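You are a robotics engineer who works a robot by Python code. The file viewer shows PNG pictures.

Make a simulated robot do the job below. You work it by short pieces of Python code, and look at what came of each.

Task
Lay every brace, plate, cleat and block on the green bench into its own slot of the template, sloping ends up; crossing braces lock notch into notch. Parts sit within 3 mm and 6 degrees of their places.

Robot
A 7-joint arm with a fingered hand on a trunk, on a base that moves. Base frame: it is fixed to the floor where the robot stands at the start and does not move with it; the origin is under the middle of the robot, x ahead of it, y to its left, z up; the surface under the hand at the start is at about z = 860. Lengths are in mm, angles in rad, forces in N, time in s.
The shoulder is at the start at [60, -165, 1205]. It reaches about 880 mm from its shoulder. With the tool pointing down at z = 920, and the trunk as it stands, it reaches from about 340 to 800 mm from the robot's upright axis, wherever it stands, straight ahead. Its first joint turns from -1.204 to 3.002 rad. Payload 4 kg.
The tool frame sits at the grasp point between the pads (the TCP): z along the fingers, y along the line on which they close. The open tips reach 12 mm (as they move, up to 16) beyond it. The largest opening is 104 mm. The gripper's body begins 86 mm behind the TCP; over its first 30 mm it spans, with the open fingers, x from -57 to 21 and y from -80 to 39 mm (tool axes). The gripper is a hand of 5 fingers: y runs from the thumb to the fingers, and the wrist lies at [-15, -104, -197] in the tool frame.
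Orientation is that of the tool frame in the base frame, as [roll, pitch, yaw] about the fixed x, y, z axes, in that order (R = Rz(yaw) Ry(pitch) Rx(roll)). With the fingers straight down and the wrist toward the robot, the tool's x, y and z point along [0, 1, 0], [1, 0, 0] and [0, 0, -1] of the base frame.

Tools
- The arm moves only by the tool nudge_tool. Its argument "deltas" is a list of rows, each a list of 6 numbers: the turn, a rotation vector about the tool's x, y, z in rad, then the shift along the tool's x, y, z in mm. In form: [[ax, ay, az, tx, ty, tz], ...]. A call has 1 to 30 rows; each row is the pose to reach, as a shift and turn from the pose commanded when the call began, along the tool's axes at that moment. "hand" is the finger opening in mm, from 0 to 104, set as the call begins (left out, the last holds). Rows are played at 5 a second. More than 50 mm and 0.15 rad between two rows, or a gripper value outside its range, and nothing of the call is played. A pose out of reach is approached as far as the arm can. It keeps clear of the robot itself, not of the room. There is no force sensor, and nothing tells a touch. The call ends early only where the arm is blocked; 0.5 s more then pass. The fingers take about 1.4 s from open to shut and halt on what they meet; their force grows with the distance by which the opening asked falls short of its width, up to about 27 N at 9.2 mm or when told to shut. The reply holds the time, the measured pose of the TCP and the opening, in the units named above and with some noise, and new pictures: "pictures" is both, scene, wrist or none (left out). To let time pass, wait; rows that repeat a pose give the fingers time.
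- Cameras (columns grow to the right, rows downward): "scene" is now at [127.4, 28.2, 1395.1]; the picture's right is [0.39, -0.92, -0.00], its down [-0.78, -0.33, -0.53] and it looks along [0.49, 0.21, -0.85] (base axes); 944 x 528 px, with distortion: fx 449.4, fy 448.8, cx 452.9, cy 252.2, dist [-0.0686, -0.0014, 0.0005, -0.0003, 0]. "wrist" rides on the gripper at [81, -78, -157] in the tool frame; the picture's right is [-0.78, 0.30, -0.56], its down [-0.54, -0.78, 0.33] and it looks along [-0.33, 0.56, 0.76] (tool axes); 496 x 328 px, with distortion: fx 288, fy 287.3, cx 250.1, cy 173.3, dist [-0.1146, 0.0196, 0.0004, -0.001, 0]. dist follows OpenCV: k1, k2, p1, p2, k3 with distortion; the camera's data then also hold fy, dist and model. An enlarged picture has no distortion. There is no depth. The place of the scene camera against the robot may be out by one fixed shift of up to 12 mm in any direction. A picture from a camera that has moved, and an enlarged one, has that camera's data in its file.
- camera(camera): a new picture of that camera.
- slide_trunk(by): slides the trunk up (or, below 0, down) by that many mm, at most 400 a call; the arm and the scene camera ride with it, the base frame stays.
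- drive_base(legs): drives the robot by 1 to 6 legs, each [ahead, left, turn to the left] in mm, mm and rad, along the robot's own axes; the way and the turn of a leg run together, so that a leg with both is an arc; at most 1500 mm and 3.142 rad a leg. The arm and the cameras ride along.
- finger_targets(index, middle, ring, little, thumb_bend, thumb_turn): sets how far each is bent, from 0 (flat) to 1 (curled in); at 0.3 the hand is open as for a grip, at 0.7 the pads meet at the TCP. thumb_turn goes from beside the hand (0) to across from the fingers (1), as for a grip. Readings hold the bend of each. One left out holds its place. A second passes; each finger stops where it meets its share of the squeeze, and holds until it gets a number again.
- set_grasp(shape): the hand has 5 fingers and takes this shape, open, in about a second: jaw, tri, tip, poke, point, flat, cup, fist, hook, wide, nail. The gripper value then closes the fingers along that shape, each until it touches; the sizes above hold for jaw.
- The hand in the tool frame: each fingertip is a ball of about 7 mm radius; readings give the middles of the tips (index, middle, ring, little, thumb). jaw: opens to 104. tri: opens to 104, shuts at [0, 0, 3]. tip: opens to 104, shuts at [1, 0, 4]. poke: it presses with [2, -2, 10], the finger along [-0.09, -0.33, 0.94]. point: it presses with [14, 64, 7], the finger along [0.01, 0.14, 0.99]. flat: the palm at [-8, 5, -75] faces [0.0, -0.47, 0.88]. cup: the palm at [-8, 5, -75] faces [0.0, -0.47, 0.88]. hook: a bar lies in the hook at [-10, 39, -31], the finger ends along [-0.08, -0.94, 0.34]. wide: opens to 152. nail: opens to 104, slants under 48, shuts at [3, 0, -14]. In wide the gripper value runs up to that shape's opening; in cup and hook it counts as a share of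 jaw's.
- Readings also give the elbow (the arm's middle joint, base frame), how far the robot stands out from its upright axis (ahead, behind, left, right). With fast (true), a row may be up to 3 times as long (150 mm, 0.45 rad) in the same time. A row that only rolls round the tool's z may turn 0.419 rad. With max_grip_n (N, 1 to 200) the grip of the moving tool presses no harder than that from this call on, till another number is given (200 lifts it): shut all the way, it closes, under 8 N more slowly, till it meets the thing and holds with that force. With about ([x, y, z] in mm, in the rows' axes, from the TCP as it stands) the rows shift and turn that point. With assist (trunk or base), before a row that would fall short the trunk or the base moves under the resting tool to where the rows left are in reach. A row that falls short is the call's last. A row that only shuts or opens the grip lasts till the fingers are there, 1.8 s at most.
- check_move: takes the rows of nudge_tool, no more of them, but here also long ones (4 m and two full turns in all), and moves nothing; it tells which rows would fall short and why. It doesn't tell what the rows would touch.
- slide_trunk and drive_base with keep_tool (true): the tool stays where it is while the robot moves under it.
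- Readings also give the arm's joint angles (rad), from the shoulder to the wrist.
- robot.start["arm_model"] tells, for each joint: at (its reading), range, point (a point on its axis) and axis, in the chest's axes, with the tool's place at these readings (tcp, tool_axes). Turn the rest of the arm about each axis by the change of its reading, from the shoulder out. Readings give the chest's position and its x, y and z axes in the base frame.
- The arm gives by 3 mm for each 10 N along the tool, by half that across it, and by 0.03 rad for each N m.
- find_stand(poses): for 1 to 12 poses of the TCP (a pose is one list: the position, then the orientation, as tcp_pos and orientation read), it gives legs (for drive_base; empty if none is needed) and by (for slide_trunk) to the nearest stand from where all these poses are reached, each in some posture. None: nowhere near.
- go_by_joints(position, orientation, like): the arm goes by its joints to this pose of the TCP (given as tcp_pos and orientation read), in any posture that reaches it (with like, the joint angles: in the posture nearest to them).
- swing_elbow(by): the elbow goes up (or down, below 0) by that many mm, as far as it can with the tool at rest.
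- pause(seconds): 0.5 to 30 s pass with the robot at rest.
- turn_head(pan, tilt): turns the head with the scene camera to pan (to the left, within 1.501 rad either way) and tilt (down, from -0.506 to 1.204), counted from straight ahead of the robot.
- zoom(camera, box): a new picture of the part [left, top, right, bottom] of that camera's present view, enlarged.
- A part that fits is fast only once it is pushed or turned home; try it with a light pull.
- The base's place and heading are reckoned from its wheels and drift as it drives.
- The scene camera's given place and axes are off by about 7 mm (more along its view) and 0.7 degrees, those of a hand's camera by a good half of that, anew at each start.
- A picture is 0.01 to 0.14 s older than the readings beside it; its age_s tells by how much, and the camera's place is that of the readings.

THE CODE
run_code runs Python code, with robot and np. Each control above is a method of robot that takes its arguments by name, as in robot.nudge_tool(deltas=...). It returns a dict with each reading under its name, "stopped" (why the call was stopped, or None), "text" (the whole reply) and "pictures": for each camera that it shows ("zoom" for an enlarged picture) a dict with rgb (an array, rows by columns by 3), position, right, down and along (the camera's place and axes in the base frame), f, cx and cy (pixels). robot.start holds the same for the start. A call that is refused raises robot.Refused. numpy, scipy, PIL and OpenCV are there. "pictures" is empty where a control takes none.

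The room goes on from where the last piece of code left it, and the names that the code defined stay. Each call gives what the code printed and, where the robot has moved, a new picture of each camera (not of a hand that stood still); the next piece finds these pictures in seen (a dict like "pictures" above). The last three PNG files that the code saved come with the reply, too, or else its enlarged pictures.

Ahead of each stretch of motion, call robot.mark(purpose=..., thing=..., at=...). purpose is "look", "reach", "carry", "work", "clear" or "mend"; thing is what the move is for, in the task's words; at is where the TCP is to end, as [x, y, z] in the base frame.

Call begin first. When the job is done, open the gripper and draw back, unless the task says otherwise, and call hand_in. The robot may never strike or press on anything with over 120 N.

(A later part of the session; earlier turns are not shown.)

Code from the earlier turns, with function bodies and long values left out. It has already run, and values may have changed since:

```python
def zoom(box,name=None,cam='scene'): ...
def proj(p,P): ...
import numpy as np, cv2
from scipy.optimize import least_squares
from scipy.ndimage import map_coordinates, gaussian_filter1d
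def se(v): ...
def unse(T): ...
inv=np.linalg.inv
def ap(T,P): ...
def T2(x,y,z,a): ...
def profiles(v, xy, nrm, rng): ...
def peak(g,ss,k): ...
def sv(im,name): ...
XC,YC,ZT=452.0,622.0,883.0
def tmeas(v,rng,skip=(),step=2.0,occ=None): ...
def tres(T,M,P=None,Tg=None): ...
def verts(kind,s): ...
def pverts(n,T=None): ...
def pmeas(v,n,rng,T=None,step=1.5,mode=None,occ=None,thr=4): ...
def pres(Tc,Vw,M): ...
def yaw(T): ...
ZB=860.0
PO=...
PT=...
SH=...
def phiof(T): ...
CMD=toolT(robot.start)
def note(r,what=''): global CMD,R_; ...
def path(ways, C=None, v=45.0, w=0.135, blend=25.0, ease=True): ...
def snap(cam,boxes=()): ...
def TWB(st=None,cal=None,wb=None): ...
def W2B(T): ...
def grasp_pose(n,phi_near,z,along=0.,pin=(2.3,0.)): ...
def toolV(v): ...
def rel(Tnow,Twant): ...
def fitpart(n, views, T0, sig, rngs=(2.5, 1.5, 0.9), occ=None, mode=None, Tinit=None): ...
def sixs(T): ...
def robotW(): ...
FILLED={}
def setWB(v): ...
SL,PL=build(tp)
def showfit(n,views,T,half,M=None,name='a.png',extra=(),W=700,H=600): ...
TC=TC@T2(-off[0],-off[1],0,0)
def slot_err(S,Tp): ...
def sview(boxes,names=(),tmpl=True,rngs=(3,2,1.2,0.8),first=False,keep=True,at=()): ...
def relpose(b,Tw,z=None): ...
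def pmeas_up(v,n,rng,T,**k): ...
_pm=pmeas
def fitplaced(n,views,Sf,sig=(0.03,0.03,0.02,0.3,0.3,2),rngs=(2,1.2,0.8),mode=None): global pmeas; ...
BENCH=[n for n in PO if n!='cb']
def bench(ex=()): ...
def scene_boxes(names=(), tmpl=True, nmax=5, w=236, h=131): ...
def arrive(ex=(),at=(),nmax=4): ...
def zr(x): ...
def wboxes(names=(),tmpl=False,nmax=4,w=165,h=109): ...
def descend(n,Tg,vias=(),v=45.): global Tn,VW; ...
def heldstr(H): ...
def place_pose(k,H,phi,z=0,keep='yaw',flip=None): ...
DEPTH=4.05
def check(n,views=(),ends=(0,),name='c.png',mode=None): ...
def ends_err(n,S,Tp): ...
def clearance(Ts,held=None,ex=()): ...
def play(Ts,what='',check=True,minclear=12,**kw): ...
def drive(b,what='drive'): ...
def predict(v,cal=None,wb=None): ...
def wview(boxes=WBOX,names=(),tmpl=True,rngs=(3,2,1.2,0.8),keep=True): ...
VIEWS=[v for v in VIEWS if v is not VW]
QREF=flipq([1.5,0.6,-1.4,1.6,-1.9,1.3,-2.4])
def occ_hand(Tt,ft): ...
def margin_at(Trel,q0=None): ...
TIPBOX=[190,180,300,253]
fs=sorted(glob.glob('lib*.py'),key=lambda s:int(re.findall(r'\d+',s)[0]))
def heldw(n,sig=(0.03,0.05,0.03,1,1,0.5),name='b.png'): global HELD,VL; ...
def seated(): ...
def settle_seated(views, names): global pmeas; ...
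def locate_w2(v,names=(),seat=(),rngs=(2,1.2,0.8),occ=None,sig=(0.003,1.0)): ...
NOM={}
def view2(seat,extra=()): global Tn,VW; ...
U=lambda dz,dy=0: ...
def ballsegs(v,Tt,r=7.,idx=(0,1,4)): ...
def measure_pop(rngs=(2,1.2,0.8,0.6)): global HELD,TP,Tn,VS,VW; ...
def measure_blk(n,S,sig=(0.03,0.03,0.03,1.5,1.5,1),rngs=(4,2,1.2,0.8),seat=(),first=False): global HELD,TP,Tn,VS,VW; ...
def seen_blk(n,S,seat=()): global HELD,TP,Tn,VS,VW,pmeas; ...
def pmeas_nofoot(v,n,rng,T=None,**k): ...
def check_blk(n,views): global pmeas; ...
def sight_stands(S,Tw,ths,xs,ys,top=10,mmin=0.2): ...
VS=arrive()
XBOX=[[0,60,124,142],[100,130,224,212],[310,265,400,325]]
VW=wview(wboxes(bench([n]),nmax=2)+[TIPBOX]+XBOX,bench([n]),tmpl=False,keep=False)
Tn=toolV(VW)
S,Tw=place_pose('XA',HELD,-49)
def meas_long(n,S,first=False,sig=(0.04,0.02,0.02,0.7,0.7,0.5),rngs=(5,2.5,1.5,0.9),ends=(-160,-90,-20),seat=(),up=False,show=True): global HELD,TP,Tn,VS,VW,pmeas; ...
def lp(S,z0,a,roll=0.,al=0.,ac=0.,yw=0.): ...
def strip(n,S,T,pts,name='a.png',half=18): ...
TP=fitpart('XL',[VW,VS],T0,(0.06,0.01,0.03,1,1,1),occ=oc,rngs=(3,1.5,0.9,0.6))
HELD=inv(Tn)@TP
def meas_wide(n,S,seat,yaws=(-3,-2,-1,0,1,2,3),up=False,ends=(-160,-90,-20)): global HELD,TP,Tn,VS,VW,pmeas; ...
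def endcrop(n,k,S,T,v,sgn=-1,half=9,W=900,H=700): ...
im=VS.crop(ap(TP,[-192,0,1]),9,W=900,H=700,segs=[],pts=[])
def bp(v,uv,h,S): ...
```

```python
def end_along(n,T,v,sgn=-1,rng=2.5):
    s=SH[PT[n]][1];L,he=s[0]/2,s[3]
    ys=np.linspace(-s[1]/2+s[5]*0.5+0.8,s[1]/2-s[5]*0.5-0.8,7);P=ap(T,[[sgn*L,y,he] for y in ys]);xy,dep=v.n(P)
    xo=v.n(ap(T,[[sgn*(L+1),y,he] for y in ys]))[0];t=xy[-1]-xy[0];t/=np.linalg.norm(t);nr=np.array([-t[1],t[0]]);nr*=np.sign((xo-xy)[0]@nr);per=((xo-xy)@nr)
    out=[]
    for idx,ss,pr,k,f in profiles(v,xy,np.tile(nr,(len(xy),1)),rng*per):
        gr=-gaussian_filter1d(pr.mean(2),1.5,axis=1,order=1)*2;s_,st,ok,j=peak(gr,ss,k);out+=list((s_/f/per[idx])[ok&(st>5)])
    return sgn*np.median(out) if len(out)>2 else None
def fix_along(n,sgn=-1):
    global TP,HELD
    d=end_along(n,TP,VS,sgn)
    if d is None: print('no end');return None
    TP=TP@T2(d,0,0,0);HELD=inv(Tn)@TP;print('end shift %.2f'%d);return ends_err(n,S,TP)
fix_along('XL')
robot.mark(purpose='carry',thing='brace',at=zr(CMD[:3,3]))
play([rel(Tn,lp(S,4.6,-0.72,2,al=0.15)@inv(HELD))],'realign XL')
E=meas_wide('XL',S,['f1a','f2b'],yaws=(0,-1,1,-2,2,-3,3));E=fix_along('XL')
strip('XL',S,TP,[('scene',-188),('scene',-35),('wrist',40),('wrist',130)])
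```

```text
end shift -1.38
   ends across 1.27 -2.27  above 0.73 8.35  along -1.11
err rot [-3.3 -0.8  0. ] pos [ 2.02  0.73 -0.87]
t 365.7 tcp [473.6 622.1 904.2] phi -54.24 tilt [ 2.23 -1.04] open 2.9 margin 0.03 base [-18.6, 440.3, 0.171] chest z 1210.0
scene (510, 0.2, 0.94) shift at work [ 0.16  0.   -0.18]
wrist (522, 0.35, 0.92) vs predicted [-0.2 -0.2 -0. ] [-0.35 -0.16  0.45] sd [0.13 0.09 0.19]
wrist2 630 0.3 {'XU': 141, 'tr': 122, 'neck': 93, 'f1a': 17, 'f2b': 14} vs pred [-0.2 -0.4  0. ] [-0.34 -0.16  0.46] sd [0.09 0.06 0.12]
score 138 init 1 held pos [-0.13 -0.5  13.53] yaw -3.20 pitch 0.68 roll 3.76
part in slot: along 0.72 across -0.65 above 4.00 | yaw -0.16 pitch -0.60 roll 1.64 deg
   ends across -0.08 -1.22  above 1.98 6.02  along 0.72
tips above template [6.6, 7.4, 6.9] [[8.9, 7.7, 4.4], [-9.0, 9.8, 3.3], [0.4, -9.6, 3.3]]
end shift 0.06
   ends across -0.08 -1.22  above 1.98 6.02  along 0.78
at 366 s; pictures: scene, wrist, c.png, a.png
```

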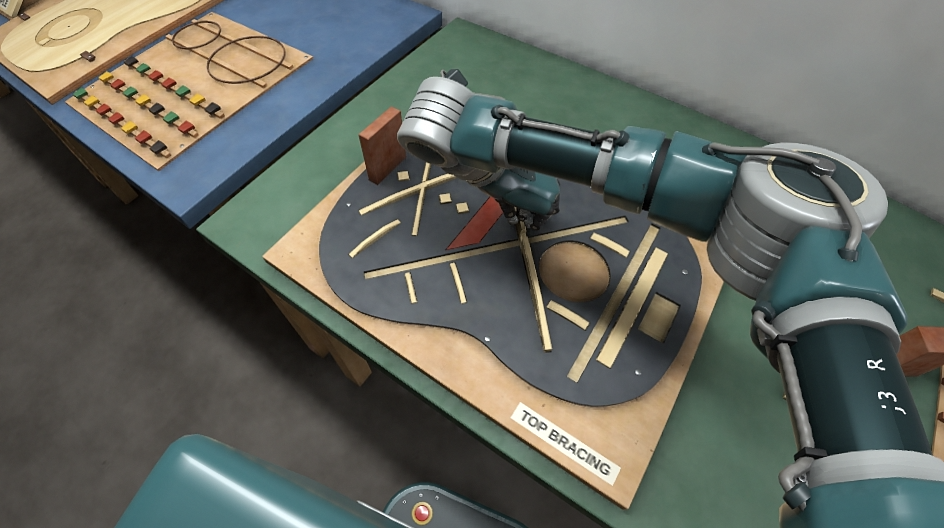

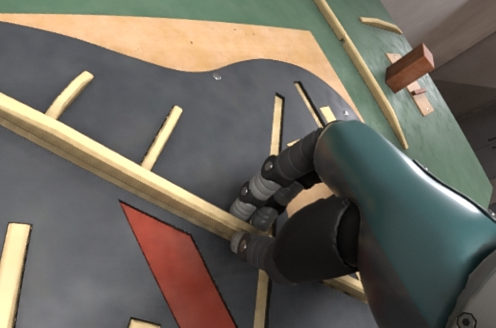

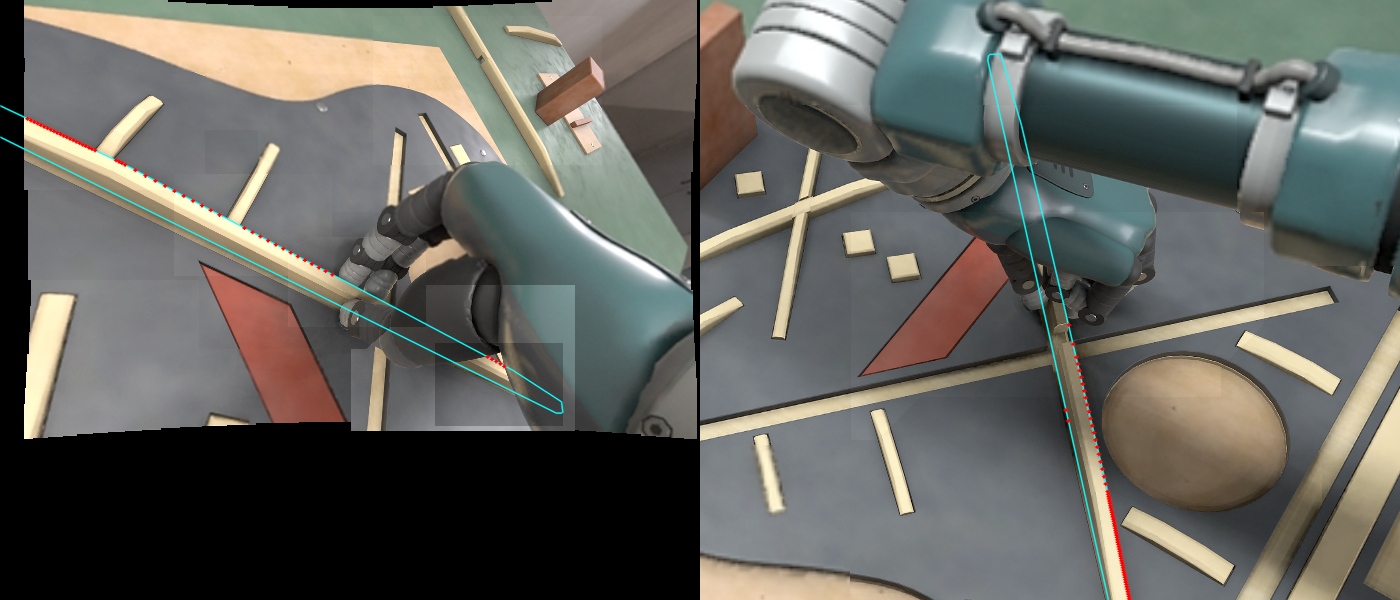

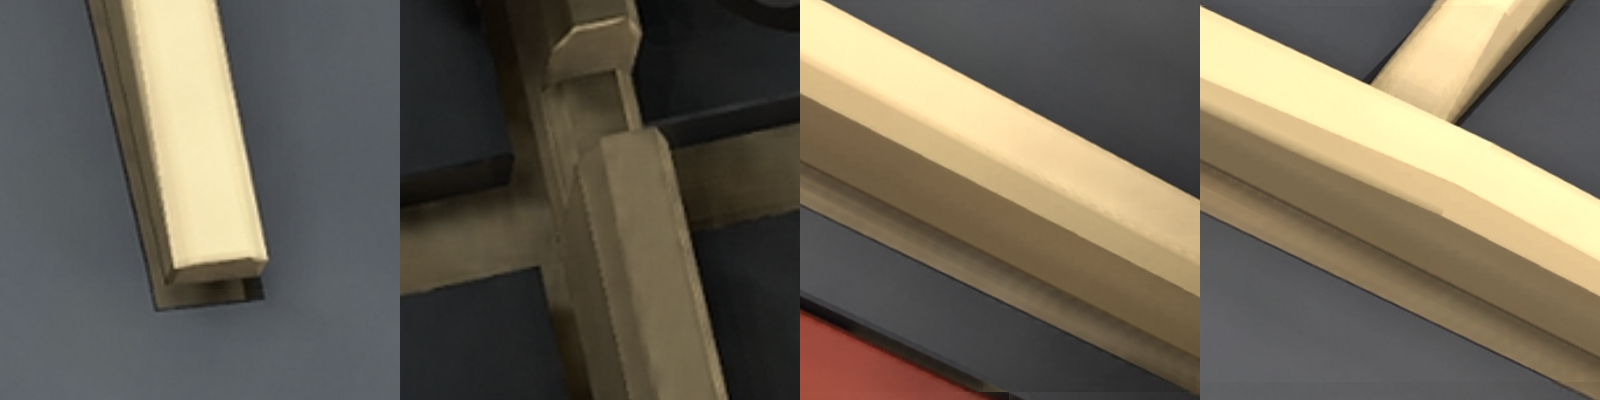

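```python
play([rel(Tn,lp(S,z,a,1.7,al=0.3,ac=-0.1,yw=-0.02)@inv(HELD)) for z,a in ((3.0,-0.8),(1.2,-0.95))],'slot XL')
E=meas_wide('XL',S,['f1a','f2b'],yaws=(0,-1,1,-2,2,-3,3),up=True);E=fix_along('XL')
strip('XL',S,TP,[('scene',-188),('scene',-35),('wrist',40),('wrist',130)])
```

```text
err rot [9.5 3.8 1.7] pos [-1.25 -0.93 -1.67]
t 366.4 tcp [471.2 622.2 903. ] phi -54.18 tilt [ 2.33 -0.19] open 5.0 margin 0.04 base [-18.6, 440.3, 0.171] chest z 1210.0
scene (530, 0.23, 0.91) shift at work [-0.    0.1  -0.18]
wrist (481, 0.38, 0.91) vs predicted [-1.5  0.8  0.8] [-0.67  0.36 -0.45] sd [0.12 0.15 0.19]
wrist2 574 0.3 {'XU': 139, 'tr': 121, 'neck': 93, 'f1a': 17, 'f2b': 14} vs pred [-1.5  0.5  0.8] [-0.69  0.4  -0.39] sd [0.09 0.1  0.13]
score 132 init 0 held pos [-0.   0.  13.7] yaw -3.23 pitch -0.03 roll 3.32
part in slot: along 0.36 across 0.38 above 1.45 | yaw 0.03 pitch -1.80 roll 1.66 deg
   ends across 0.36 0.40  above -4.66 7.57  along 0.36
tips above template [5.5, 5.6, 4.6] [[7.8, 8.8, 3.1], [-9.0, 10.5, 2.6], [0.4, -9.6, 3.3]]
end shift -0.10
   ends across 0.36 0.40  above -4.67 7.56  along 0.26
at 366 s; pictures: scene, wrist, c.png, a.png
```

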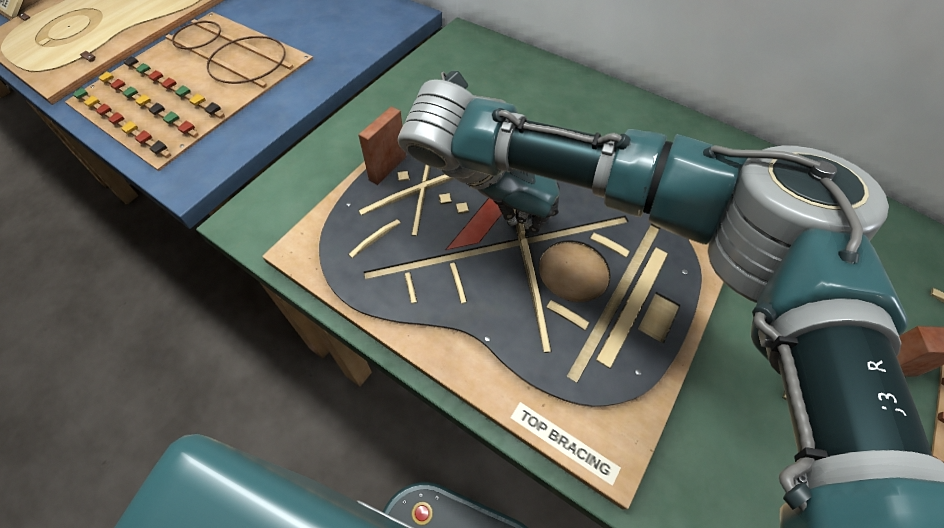

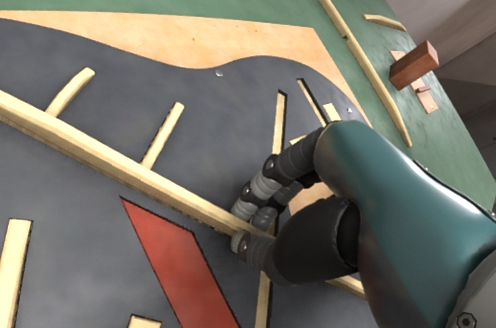

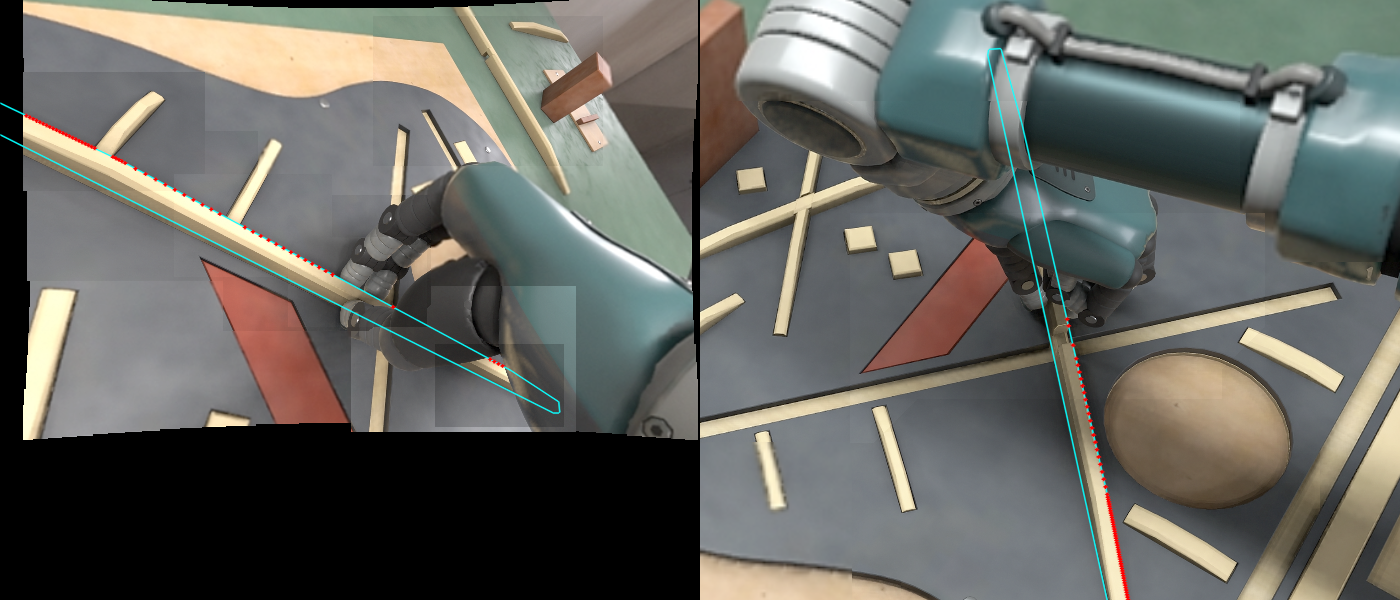

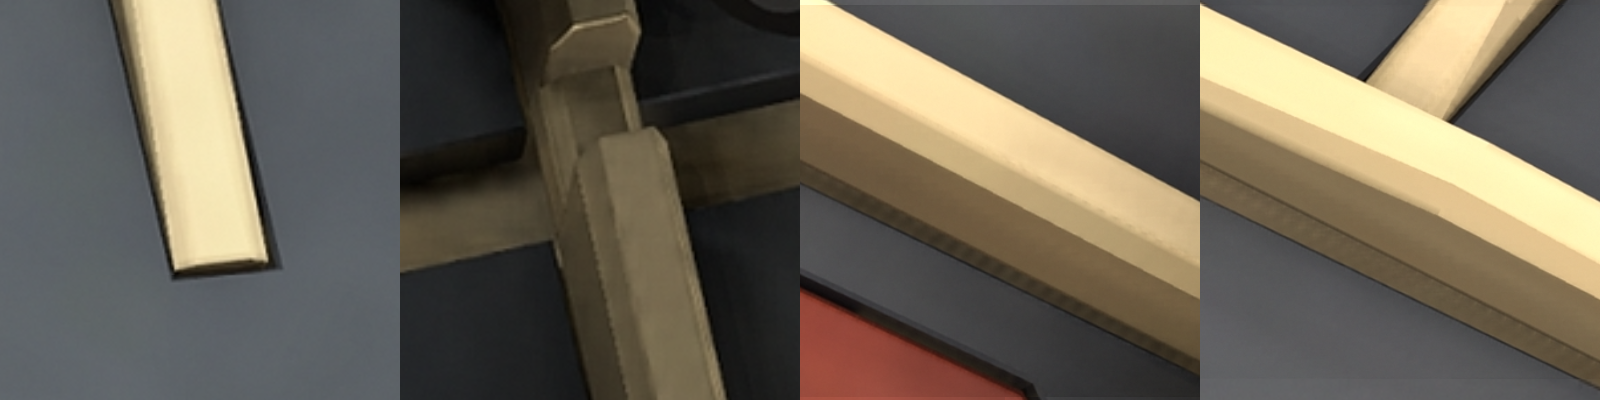

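```python
HOLDING=None
robot.mark(purpose='clear',thing='brace',at=zr(CMD[:3,3]+[0,0,85]))
play([CMD],'open XL',hand=17);Sf=S@T2(0,0,-DEPTH,0);FILLED['XA']='XL';PO['XL']=Sf
view2(['f1a','f2b']);VWp=VW
VS=sview(scene_boxes(bench(),nmax=2),bench(),at=[ap(Sf,[x,0,3]) for x in (-160,-90,-20)])
T=fitplaced('XL',[VW,VS],Sf,rngs=(3,2,1),sig=(0.03,0.02,0.005,0.25,0.25,3));ends_err('XL',Sf,T)
strip('XL',S,Sf,[('scene',-188),('scene',-35),('wrist',40),('wrist',130)])
```

```text
err rot [ 0. -0. -0.] pos [ 0.05  0.28 -0.19]
t 367.9 tcp [471.4 622.  903.2] phi -54.18 tilt [ 2.33 -0.19] open 16.7 margin 0.04 base [-18.6, 440.3, 0.171] chest z 1210.0
wrist (482, 0.35, 0.92) vs predicted [-0.6  0.2  0.6] [-0.38  0.02 -0.83] sd [0.15 0.48 0.39]
wrist2 550 0.32 {'XU': 156, 'tr': 121, 'neck': 83, 'f1a': 17, 'f2b': 15} vs pred [-0.8 -0.6  0.5] [-0.54  0.62 -0.39] sd [0.08 0.27 0.19]
scene (500, 0.32, 0.83) shift at work [ 0.1   0.   -0.18]
fit XL [71, 78] med 0.21 in 1.00 sd [12.5  3.3  1.4] [0.25 0.21 0.36]
XL part in slot: along 0.04 across -0.03 above -0.36 | yaw -0.02 pitch -0.06 roll 1.03 deg
   ends across 0.03 -0.10  above -0.58 -0.15  along 0.04
at 368 s; pictures: scene, wrist, a.png
```

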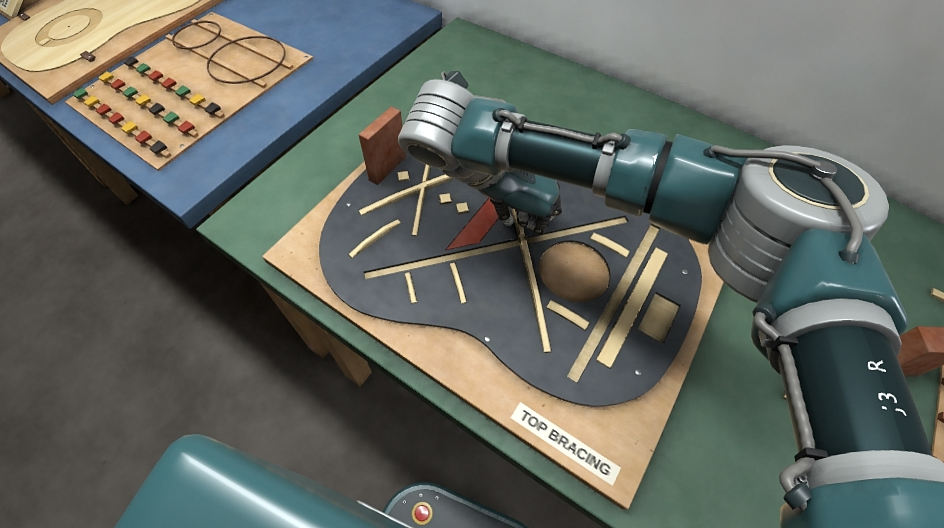

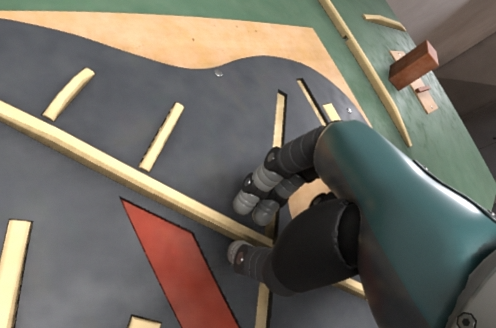

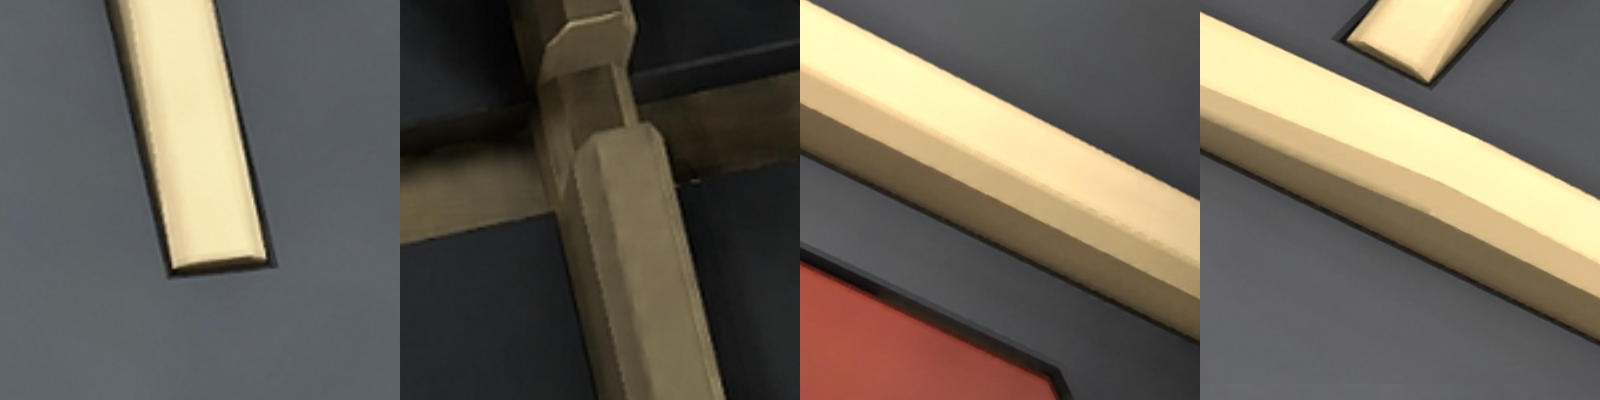

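```python
Tg_=grasp_pose('XU',90,ZB+13.6,along=0.4,pin=(0,0))@T2(0,0.6,0,0)@se([-0.02,0,0,0,0,0]);print(Tg_[:3,3],np.degrees(phiof(Tg_)))
Hn=inv(Tg_)@PO['XU'];S_,Tw_=place_pose('XB',Hn,49);print(Tw_[:3,3],np.degrees(phiof(Tw_)),'part x heading',np.degrees(yaw(S_)))
b0=robotW();Tr=inv(T2(b0[0],b0[1],0,b0[2]))@Tg_;print(b0,Tr[:3,3],margin_at(Tr,QREF),clearance([Tg_]))
o4=sight_stands(S_,Tw_,[-20,-10,0,10],(-45,0),np.arange(760,1000,40),top=60,mmin=0.5)
# side view of the notch
sv(np.asarray(VIEWS[141].crop(ap(PO['XU'],[-30,0,5]),45,W=700,H=450)).astype(np.uint8),'a.png')
v=[v for v in VIEWS if v.T[2,3]>1350 and abs(v.T[1,3]-412)<5][-1];sv(np.asarray(v.crop(ap(PO['XU'],[0,0,5]),205,W=900,H=900)).astype(np.uint8),'b.png')
```

```text
[651.74 238.29 871.78] 89.92381376962473
[435.46 650.6  896.86] 48.99861856513267 part x heading 138.9986189416591
[ -3.97 450.78   0.2 ] [ 598.9  -341.22  871.78] (np.float64(0.6053404045395259), array([ 1.08,  0.85, -1.06,  0.84,  1.92, -1.4 , -1.54])) {'neck': 41, 'tail': 586}
-1 [-45. 920.] 10 (426, -349, 39) 0.59 0.53
1 [-45. 920.] 0 (480, -269, 49) 0.65 0.6
-1 [-45. 960.] -10 (527, -221, 59) 0.82 0.76
2 [-45. 920.] -10 (520, -182, 59) 0.74 0.69
-3 [  0. 920.] 0 (435, -269, 49) 0.51 0.45
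-3 [-45. 960.] 0 (480, -309, 49) 0.73 0.68
3 [-45. 880.] 10 (433, -309, 39) 0.52 0.46
-4 [-45. 960.] 10 (419, -388, 39) 0.62 0.62
4 [-45. 880.] 0 (480, -229, 49) 0.59 0.53
6 [-45. 880.] -10 (513, -142, 59) 0.68 0.63
-6 [  0. 960.] 0 (435, -309, 49) 0.59 0.54
7 [-45. 840.] 0 (480, -189, 49) 0.54 0.48
9 [-45. 840.] -10 (506, -103, 59) 0.63 0.58
12 [-45. 800.] -10 (499, -64, 59) 0.6 0.55
14 [-45. 800.] -20 (503, 24, 69) 0.71 0.66
14 [  0. 760.] -20 (447, 46, 69) 0.53 0.47
15 [-45. 760.] -10 (492, -24, 59) 0.58 0.53
17 [-45. 760.] -20 (489, 62, 69) 0.7 0.64
at 368 s; pictures: a.png, b.png
```

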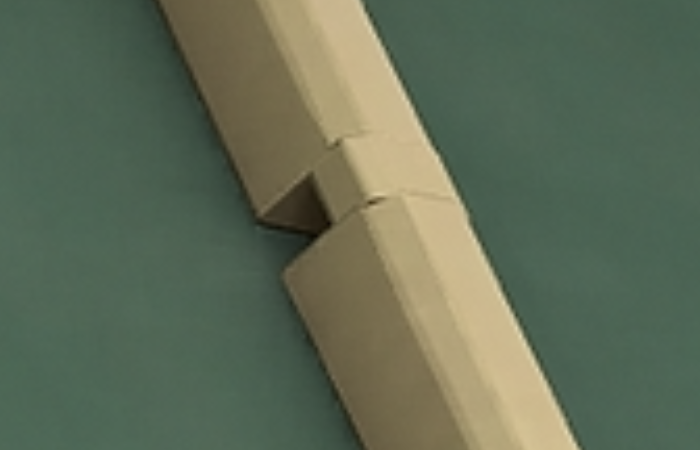

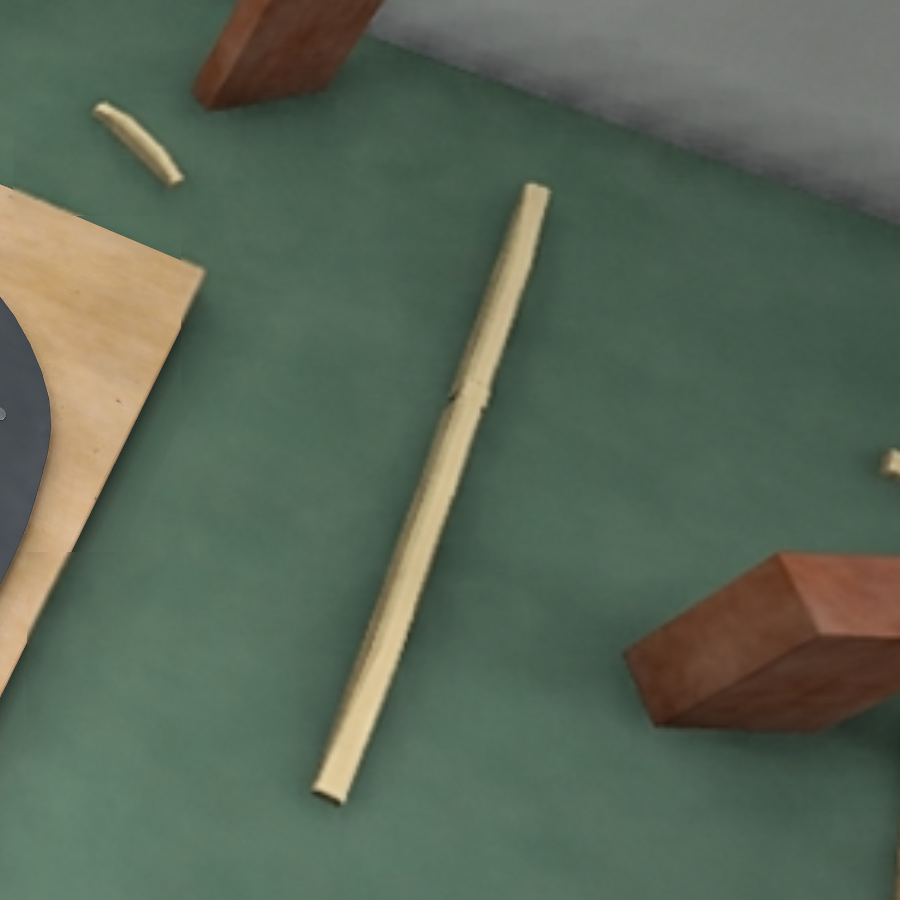

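```python
XBOX=[];BN=robotW()
robot.mark(purpose='reach',thing='brace',at=zr(W2B(Tg_)[:3,3]))
L_=[T2(0,0,z,0)@CMD for z in (6,20)]
Ts=L_+path([T2(0,0,42,0)@CMD,relpose(BN,Tg_,970)],C=L_[-1])
print([clearance([TWB()@T]) for T in Ts][-4:])
play(Ts,'away',hand=20)
T=check('XL',[],ends=(-150,-50,50,150));ends_err('XL',PO['XL'],T)
VS=VIEWS[-1];strip('XL',S,PO['XL'],[('scene',-188),('scene',-30),('scene',188)])
VW=wview(wboxes(bench(),True,nmax=5),bench(),keep=False);Tn=toolV(VW);print(sixs(inv(Tg_)@Tn))
```

```text
[{'neck': 89, 'tail': 532}, {'neck': 72, 'tail': 554}, {'neck': 63, 'tail': 577}, {'neck': 64, 'tail': 586}]
err rot [ 1.6  1.  -0.2] pos [-1.96  0.3   0.7 ]
t 373.1 tcp [631.6 206.2 969.3] phi 88.02 tilt [-0.06 -0.09] open 20.1 margin 0.56 base [-18.6, 440.3, 0.171] chest z 1205.4
scene (782, 0.27, 0.91) shift at work [0.02 0.01 0.09]
fit XL [173] med 0.19 in 1.00 sd [9.3 5.4 1.4] [0.3  0.25 0.99]
XL part in slot: along 0.03 across 0.06 above 0.04 | yaw 0.00 pitch -0.12 roll 0.50 deg
   ends across 0.05 0.07  above -0.35 0.43  along 0.03
wrist (330, 0.4, 0.99) vs predicted [-2.6 -1.3  0.4] [-0.14  0.03  0.38] sd [0.2  0.07 0.27]
rot(deg) [ 1.12 -0.05 -0.03] pos [ -0.84   1.83 -94.72]
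at 373 s; pictures: scene, wrist, c.png, a.png
```

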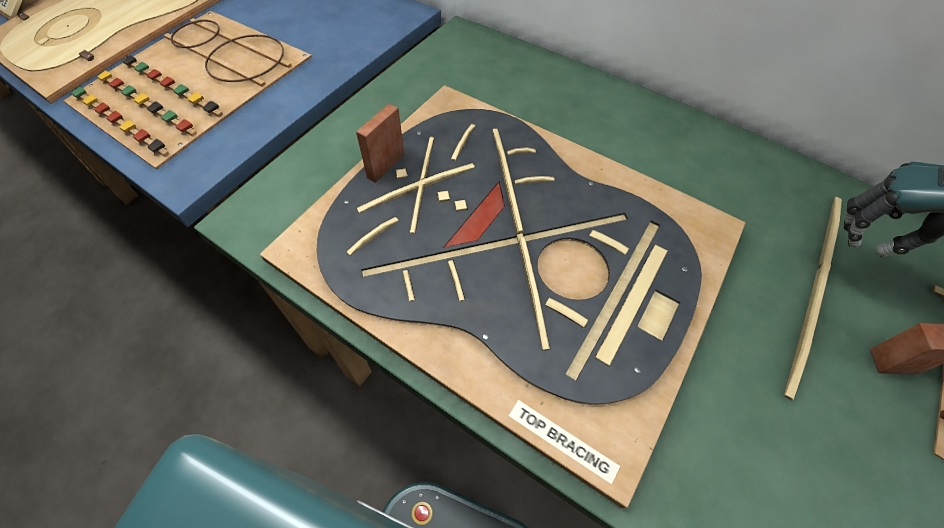

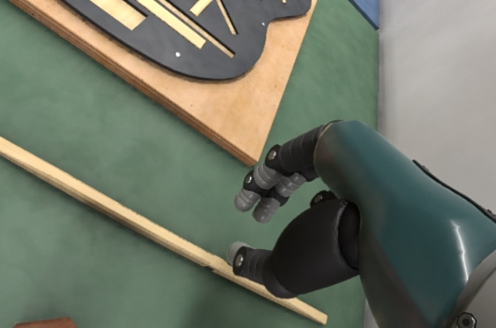

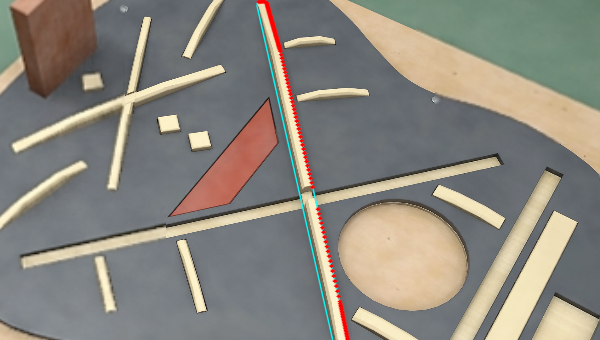

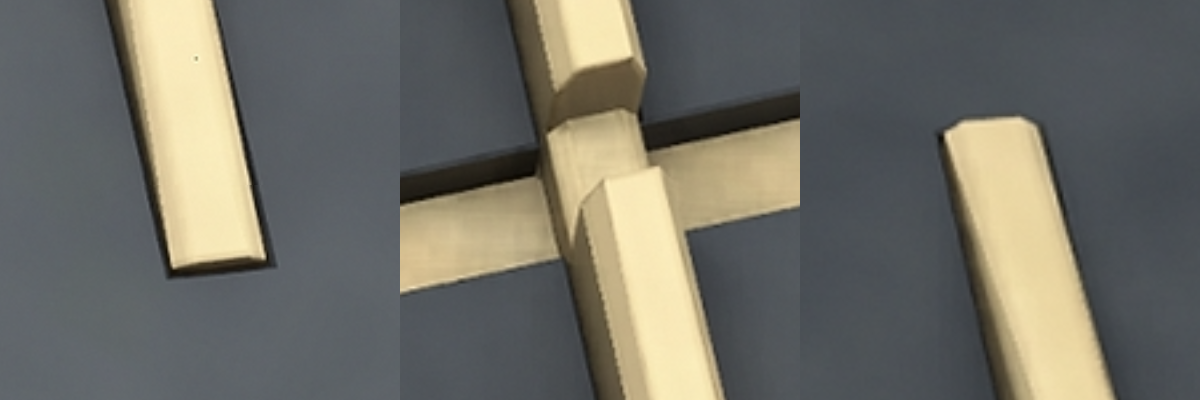

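```python
Tg_=grasp_pose('XU',90,ZB+13.6,along=0.4,pin=(0,0))@T2(0,0.6,0,0)@se([-0.045,0,0,0,0,0])
descend('XU',Tg_@T2(0,0,0.3,0));showfit('XU',[VW],PO['XU'],90,W=700,H=450);print(R_['fingertips'],heldstr(inv(Tn)@PO['XU']))
```

```text
err rot [ 4.4 -2.8 -1.7] pos [ 0.44 -0.96 -1.98]
t 374.9 tcp [630.1 205.1 876.2] phi 88.08 tilt [0.13 2.21] open 20.1 margin 0.48 base [-18.6, 440.3, 0.171] chest z 1205.6
wrist (103, 0.19, 1.0) vs predicted [-0.3 -0.8 -0.4] [-0.2  -0.78  1.15] sd [0.94 0.36 0.72]
tool vs target rot(deg) [ 0.32 -0.22 -0.05] pos [0.95 0.15 0.16] tips [9.1, 17.0, 4.1] [0.2, -18.5, 2.9]
[[9.1, 17.0, 4.1], [-8.2, 17.1, 3.7], [-24.6, -6.7, -55.4], [-36.0, -8.8, -62.0], [0.2, -18.5, 2.9]] pos [-1.3  -1.29 13.11] yaw 0.05 pitch -0.23 roll 2.26
at 375 s; pictures: scene, wrist, a.png
```

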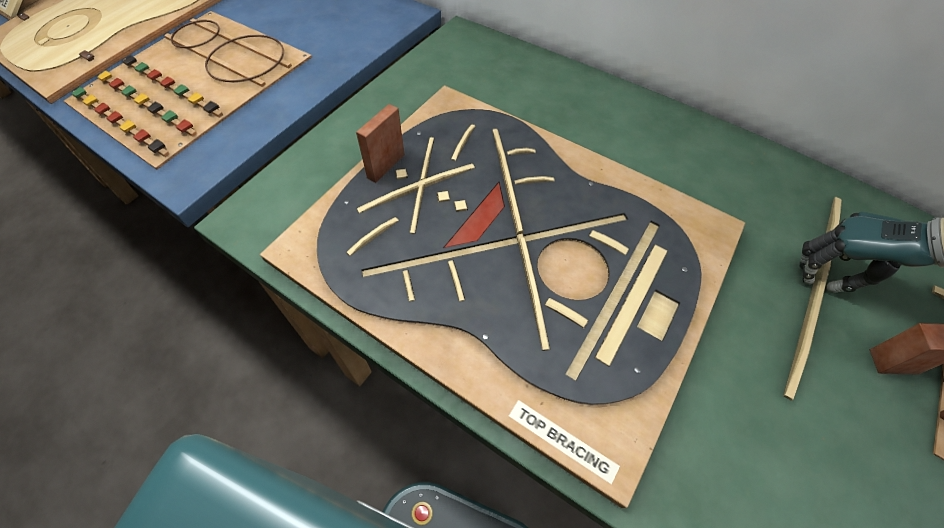

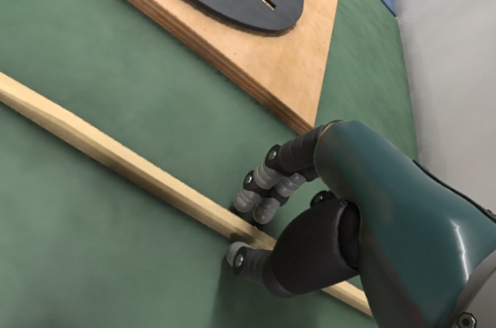

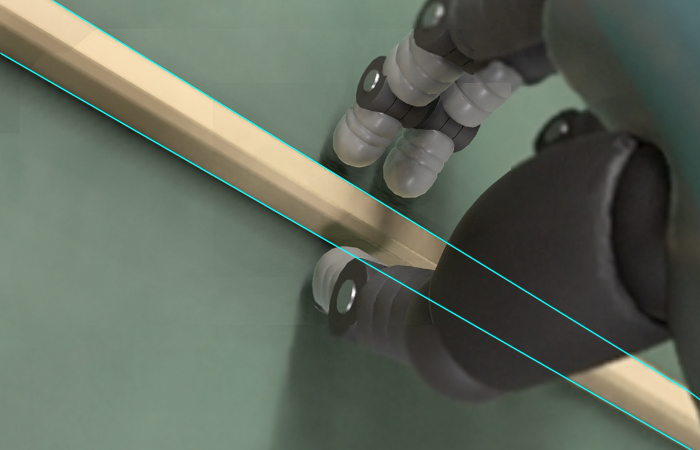

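```python
n='XU';XBOX=[[0,60,124,142],[100,130,224,212],[310,265,400,325]]
play([CMD@T2(-0.5,0,0.4,0)]*4,'shut XU',hand=0,max_grip_n=7.5)
VW=wview(wboxes(bench([n]),nmax=2)+[TIPBOX]+XBOX,bench([n]),tmpl=False,keep=False);Tn=toolV(VW)
VS=sview(scene_boxes(bench([n]),nmax=2),bench([n]),at=[ap(PO[n],[x,0,5]) for x in (-140,0,140)])
T=fitpart(n,[VW],PO[n],(0.03,0.002,0.06,0.5,3,0.2),occ=occ_hand(Tn,R_['fingertips']),rngs=(12,6,3,1.5,0.9));HELD=HELD0=inv(Tn)@T
print('moved',sixs(inv(PO[n])@T));print('held',heldstr(HELD),R_['fingertips'])
gap=R_['fingertips'][0][1]-R_['fingertips'][4][1];print(gap)
if 18<gap<26:
    S,Tw=place_pose('XB',HELD,49);print(np.degrees(yaw(S)),np.degrees(phiof(Tw)))
    bn=np.array([-45,880,np.radians(-10)]);HOLDING=LASTP='XU'
    robot.mark(purpose='carry',thing='brace',at=zr(W2B(Tw)[:3,3]))
    L_=[T2(0,0,z,0)@CMD for z in (3,10,22)]
    Ts=L_+path([T2(0,0,72,0)@CMD,relpose(bn,Tw,948)],C=L_[-1],w=0.11)
    play(Ts,'carry XU');BENCH.remove('XU')
    heldw('XU',sig=(0.05,0.03,0.03,0.5,1,0.5));print(R_['joint angles'])
```

```text
err rot [ 0. -0.  0.] pos [ 0.51  0.19 -0.19]
t 376.6 tcp [630.1 205.3 876. ] phi 88.08 tilt [0.13 2.21] open 7.0 margin 0.48 base [-18.6, 440.3, 0.171] chest z 1205.6
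wrist (0, None, None) vs predicted [0. 0. 0.] [0. 0. 0.] sd [1. 1. 1.]
scene (601, 0.17, 0.97) shift at work [-0.05 -0.03 -0.03]
fit XU [123] med 0.36 in 0.98 sd [11.5  1.8  1.2] [0.46 0.12 0.19]
moved rot(deg) [ 1.98 -0.08 -2.31] pos [ 0.46 -2.69  0.13]
held pos [-1.02  0.38 14.03] yaw 2.37 pitch -0.30 roll 4.22 [[8.0, 11.1, 3.8], [-8.7, 10.1, 4.0], [-24.8, -6.6, -61.6], [-36.7, -7.6, -67.0], [0.2, -10.9, 2.6]]
22.0
138.9986189416591 51.373153312569436
err rot [ 1.6  2.  -5. ] pos [ 0.73  0.49 -0.9 ]
t 379.3 tcp [509.6 386.9 948.9] phi 71.46 tilt [-0.14 -0.05] open 6.1 margin 0.63 base [-18.6, 440.3, 0.171] chest z 1204.8
fit XU [80] med 0.19 in 0.95 sd [15.6  5.6  3.3] [0.48 0.23 0.44]
held pos [-0.92  0.47 13.88] yaw 0.95 pitch -1.20 roll 3.24 [8.0, 11.1, 3.8] [-7.2, 11.2, 4.3] [-1.5, -10.8, 2.6]
[1.71, 1.054, -1.925, 1.881, 1.803, -0.714, -0.393]
at 379 s; pictures: scene, wrist, b.png
```

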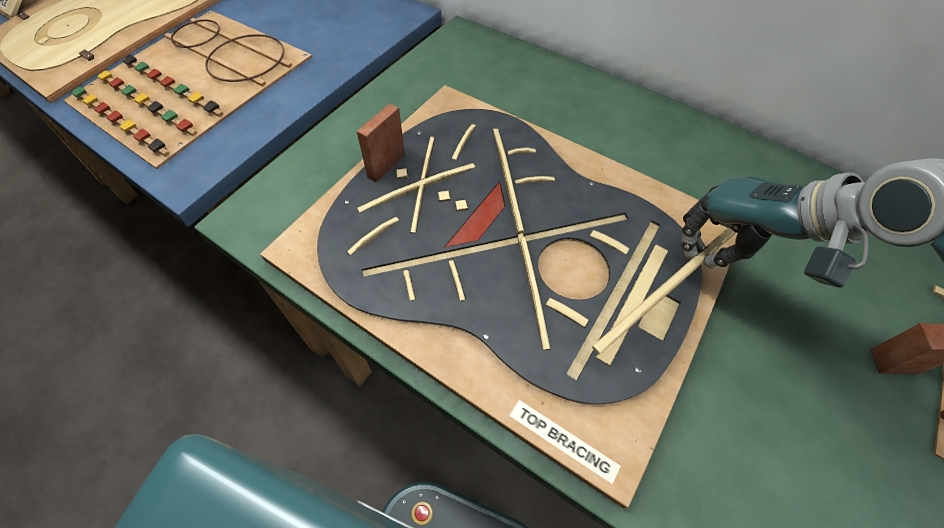

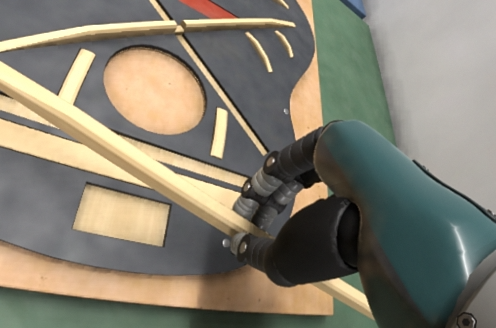

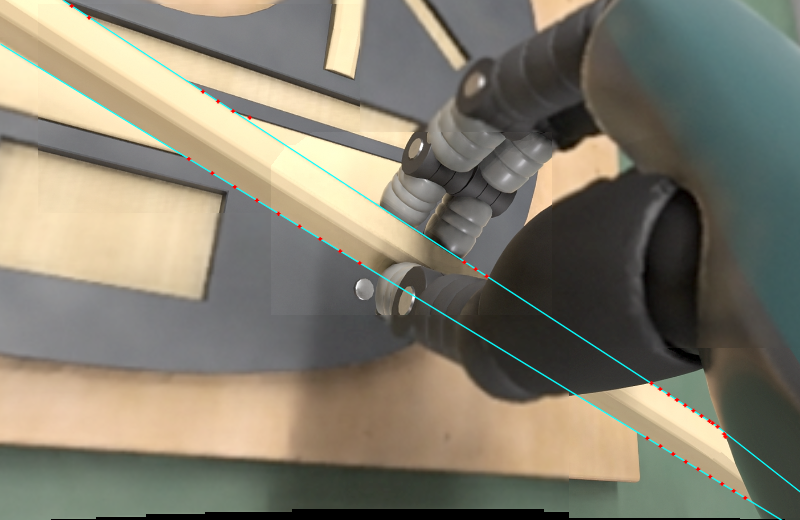

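```python
drive(bn);VS=arrive()
SEAT=['XL','f1b','f2a','xu','xl','la','cb','ca']
E=meas_wide('XU',S,SEAT,yaws=(0,-1,1,-2,2,-3,3),ends=(160,90,20,-150));E=fix_along('XU',1)
```

```text
t 382.3 tcp [425.1 609.8 948.9] phi 48.88 tilt [0.02 0.11] open 6.1 margin 0.64 base [-42.2, 862.5, -0.222] chest z 1204.9
want [-45.   880.    -0.17] odo [-41.69 871.96  -0.19]
coarse [2. 5. 0.] 3617
scene (281, 0.14, 0.91) shift at work [-4.06  1.73 -0.16]
scene (275, 0.15, 0.91) shift at work [-0.04  0.15  0.34]
wrist (196, 0.19, 0.99) vs predicted [ 2.5 -0.9 -0.4] [-0.44 -1.21  0.8 ] sd [0.75 0.18 0.55]
wrist2 570 0.25 {'XL': 26, 'f1b': 44, 'f2a': 15, 'xu': 78, 'xl': 50, 'la': 43, 'cb': 14, 'ca': 9} vs pred [ 4.3 -0.6 -0.4] [-0.56 -1.09  0.81] sd [0.16 0.09 0.19]
score 176 init 0 held pos [-0.9   0.37 13.34] yaw 1.10 pitch -0.94 roll 1.79
part in slot: along -3.68 across 5.72 above 48.57 | yaw 1.18 pitch -0.90 roll 1.83 deg
   ends across 1.77 9.67  above 45.44 51.71  along -3.68
tips above template [51.1, 50.6, 52.3] [[8.0, 11.1, 3.8], [-7.2, 11.2, 4.3], [-1.5, -10.8, 2.6]]
end shift 0.09
   ends across 1.77 9.67  above 45.44 51.71  along -3.58
at 382 s; pictures: scene, wrist, c.png
```

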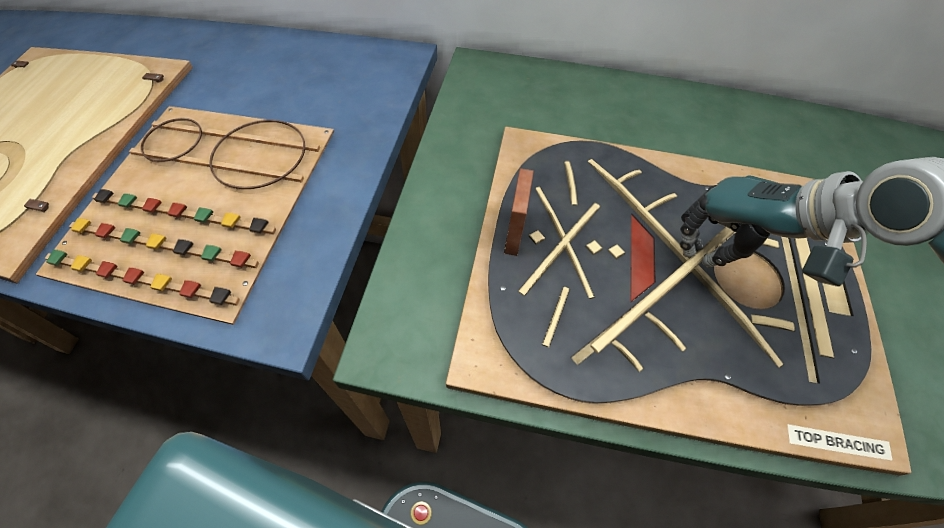

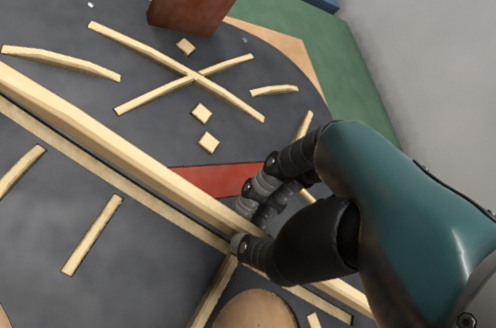

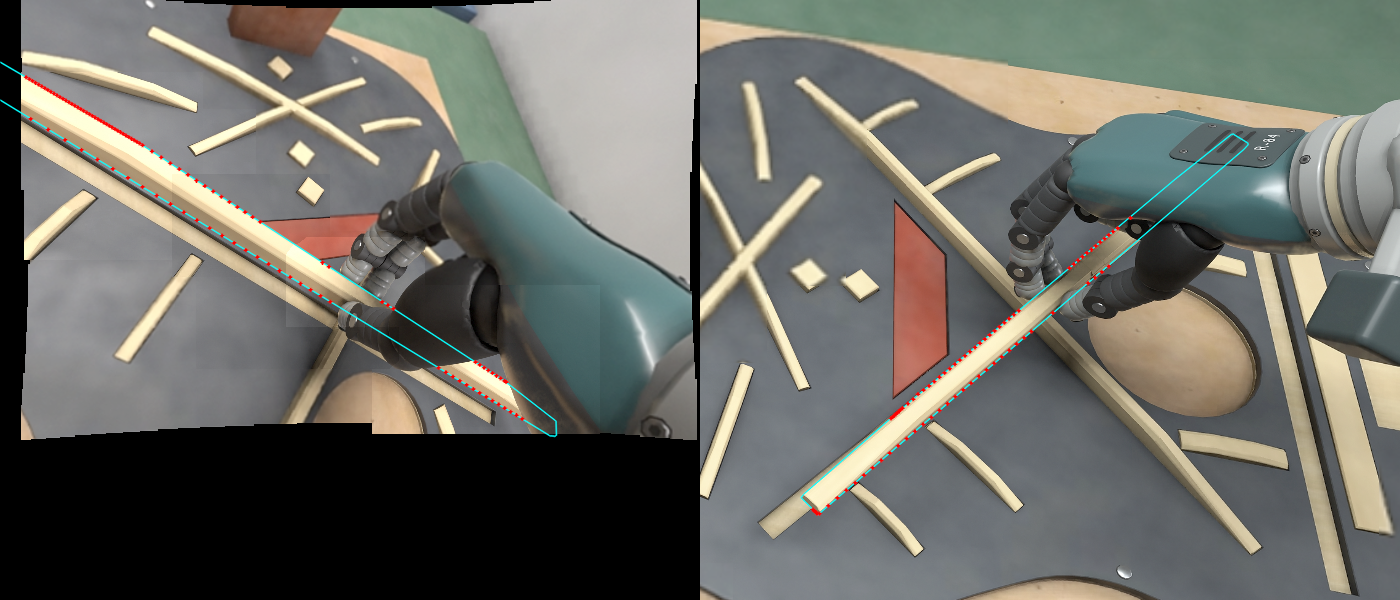

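```python
scv=[i for i,v in enumerate(VIEWS) if v.T[2,3]>1350];print([(i,VIEWS[i].T[:2,3].round().tolist()) for i in scv[-26:]])
open('lib32.py','w').write('''
def locate_s2(v,seat,rngs=(2,1.2,0.8)):
    Tp=v.T.copy()
    for rng in rngs:
        MT=tmeas(v,rng,FILLED,step=3.0)
        if len(MT['xy'])<5: MT=None
        MP={n:pmeas(v,n,rng,step=2.5) for n in bench()};MP.update({n:pmeas_up(v,n,rng,PO[n],step=2.0) for n in seat});VP={n:pverts(n) for n in MP};Tb=v.T.copy()
        def res(x):
            T=Tb@se(x);r=[pres(T,VP[n],MP[n])*0.7 for n in MP]
            if MT is not None: r.append(tres(T,MT))
            return np.concatenate(r+[np.zeros(0)])
        def full(x):
            d=unse(inv(Tp)@Tb@se(x));return np.r_[res(x),d[:3]/0.004,d[3:]/5]
        r=least_squares(full,np.zeros(6),loss='cauchy',f_scale=max(1.5,rng*2.5) if rng>1.2 else 1.0,x_scale=[.002]*3+[1]*3);v.T=Tb@se(r.x);rr=res(r.x)
    C=np.array([458,650,ZT]);print('scene2',len(rr),round(float(np.median(abs(rr))),2),'shift at work',ap(v.T@inv(Tp),C)-C)
SSEAT=[]
def sview(boxes,names=(),first=False,at=(),**k):
    v=_sview0(list(boxes),names,first=first,at=at,**k)
    if SSEAT:
        for P in SPTS:
            u=proj(v.full,ap(v.G@inv(v.T),P))[0]
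            if 0<u[0]<944 and 0<u[1]<528:
                l=int(np.clip(u[0]-118,0,944-236));t=int(np.clip(u[1]-66,0,528-131));v.add(zoom([l,t,l+236,t+131]))
        locate_s2(v,SSEAT)
        if first: setWB(v)
    return v
''')
_sview0=sview
exec(open('lib32.py').read())
SPTS=[[458,804,ZT],[580,730,ZT],[340,720,ZT],[370,540,ZT]]
```

```text
[(175, [110.0, 412.0]), (176, [100.0, 515.0]), (177, [98.0, 518.0]), (178, [98.0, 518.0]), (179, [98.0, 519.0]), (180, [97.0, 519.0]), (181, [99.0, 516.0]), (182, [98.0, 517.0]), (183, [98.0, 517.0]), (184, [98.0, 517.0]), (185, [98.0, 517.0]), (186, [98.0, 516.0]), (187, [98.0, 514.0]), (188, [76.0, 459.0]), (189, [110.0, 508.0]), (190, [110.0, 508.0]), (191, [110.0, 509.0]), (192, [110.0, 509.0]), (193, [110.0, 509.0]), (194, [110.0, 509.0]), (195, [110.0, 509.0]), (196, [110.0, 509.0]), (197, [111.0, 504.0]), (198, [111.0, 504.0]), (199, [82.0, 880.0]), (200, [82.0, 880.0])]
at 382 s; pictures: none, as the robot has not moved
```

```python
settle_seated([VIEWS[i] for i in (197,198)],['XL'])
settle_seated([VIEWS[i] for i in (187,188,197)],['f1a'])
settle_seated([VIEWS[i] for i in (153,154,155,175,176,188,197)],['f2b','lb','ca','cb','sha','shb','f1b','f2a','la','cc','xu','xl'])
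for n_ in seated(): 
    if n_ in NOM: print(n_,(inv(NOM[n_])@PO[n_])[:2,3],end='; ')
SSEAT=['XL','f1b','f2a','xu','xl','la','lb','cb','ca','cc','f1a','f2b','shb']
VS=arrive()
E=meas_wide('XU',S,SEAT,yaws=(0,),ends=(160,90,20,-150));E=fix_along('XU',1)
```

```text
cb [-0.32 -0.21]; ca [0.29 0.42]; cc [-0.23 -0.15]; lb [-0.16  0.18]; la [-0.24  0.02]; f1b [ 0.34 -0.43]; shb [-0.32  0.37]; f2a [ 0.26 -0.2 ]; f2b [-0.14 -0.33]; sha [0.07 0.47]; xl [0.55 0.19]; xu [-0.02  0.22]; f1a [-0.07 -0.4 ]; XL [0.35 0.  ]; coarse [ 4. -2. -6.] 3625
scene (283, 0.13, 0.92) shift at work [-4.04  1.94 -0.12]
scene2 775 0.17 shift at work [ 0.04 -0.02  0.02]
scene (275, 0.15, 0.91) shift at work [-0.04  0.18  0.34]
scene2 777 0.24 shift at work [ 0.23 -0.18 -0.39]
wrist (195, 0.19, 0.99) vs predicted [ 2.4 -0.8 -0.3] [-0.43 -1.2   0.81] sd [0.75 0.18 0.55]
wrist2 565 0.27 {'XL': 26, 'f1b': 44, 'f2a': 15, 'xu': 78, 'xl': 49, 'la': 43, 'cb': 14, 'ca': 9} vs pred [ 4.9 -1.  -0.2] [-0.5  -1.01  0.89] sd [0.16 0.09 0.2 ]
score 179 init 0 held pos [-1.    0.31 13.22] yaw 1.10 pitch -0.91 roll 1.69
part in slot: along -3.77 across 5.71 above 48.61 | yaw 1.16 pitch -0.86 roll 1.76 deg
   ends across 1.81 9.61  above 45.64 51.58  along -3.77
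tips above template [51.0, 50.5, 52.2] [[8.0, 11.1, 3.8], [-7.2, 11.2, 4.3], [-1.5, -10.8, 2.6]]
end shift 0.09
   ends across 1.81 9.61  above 45.64 51.58  along -3.68
at 382 s; pictures: c.png
```

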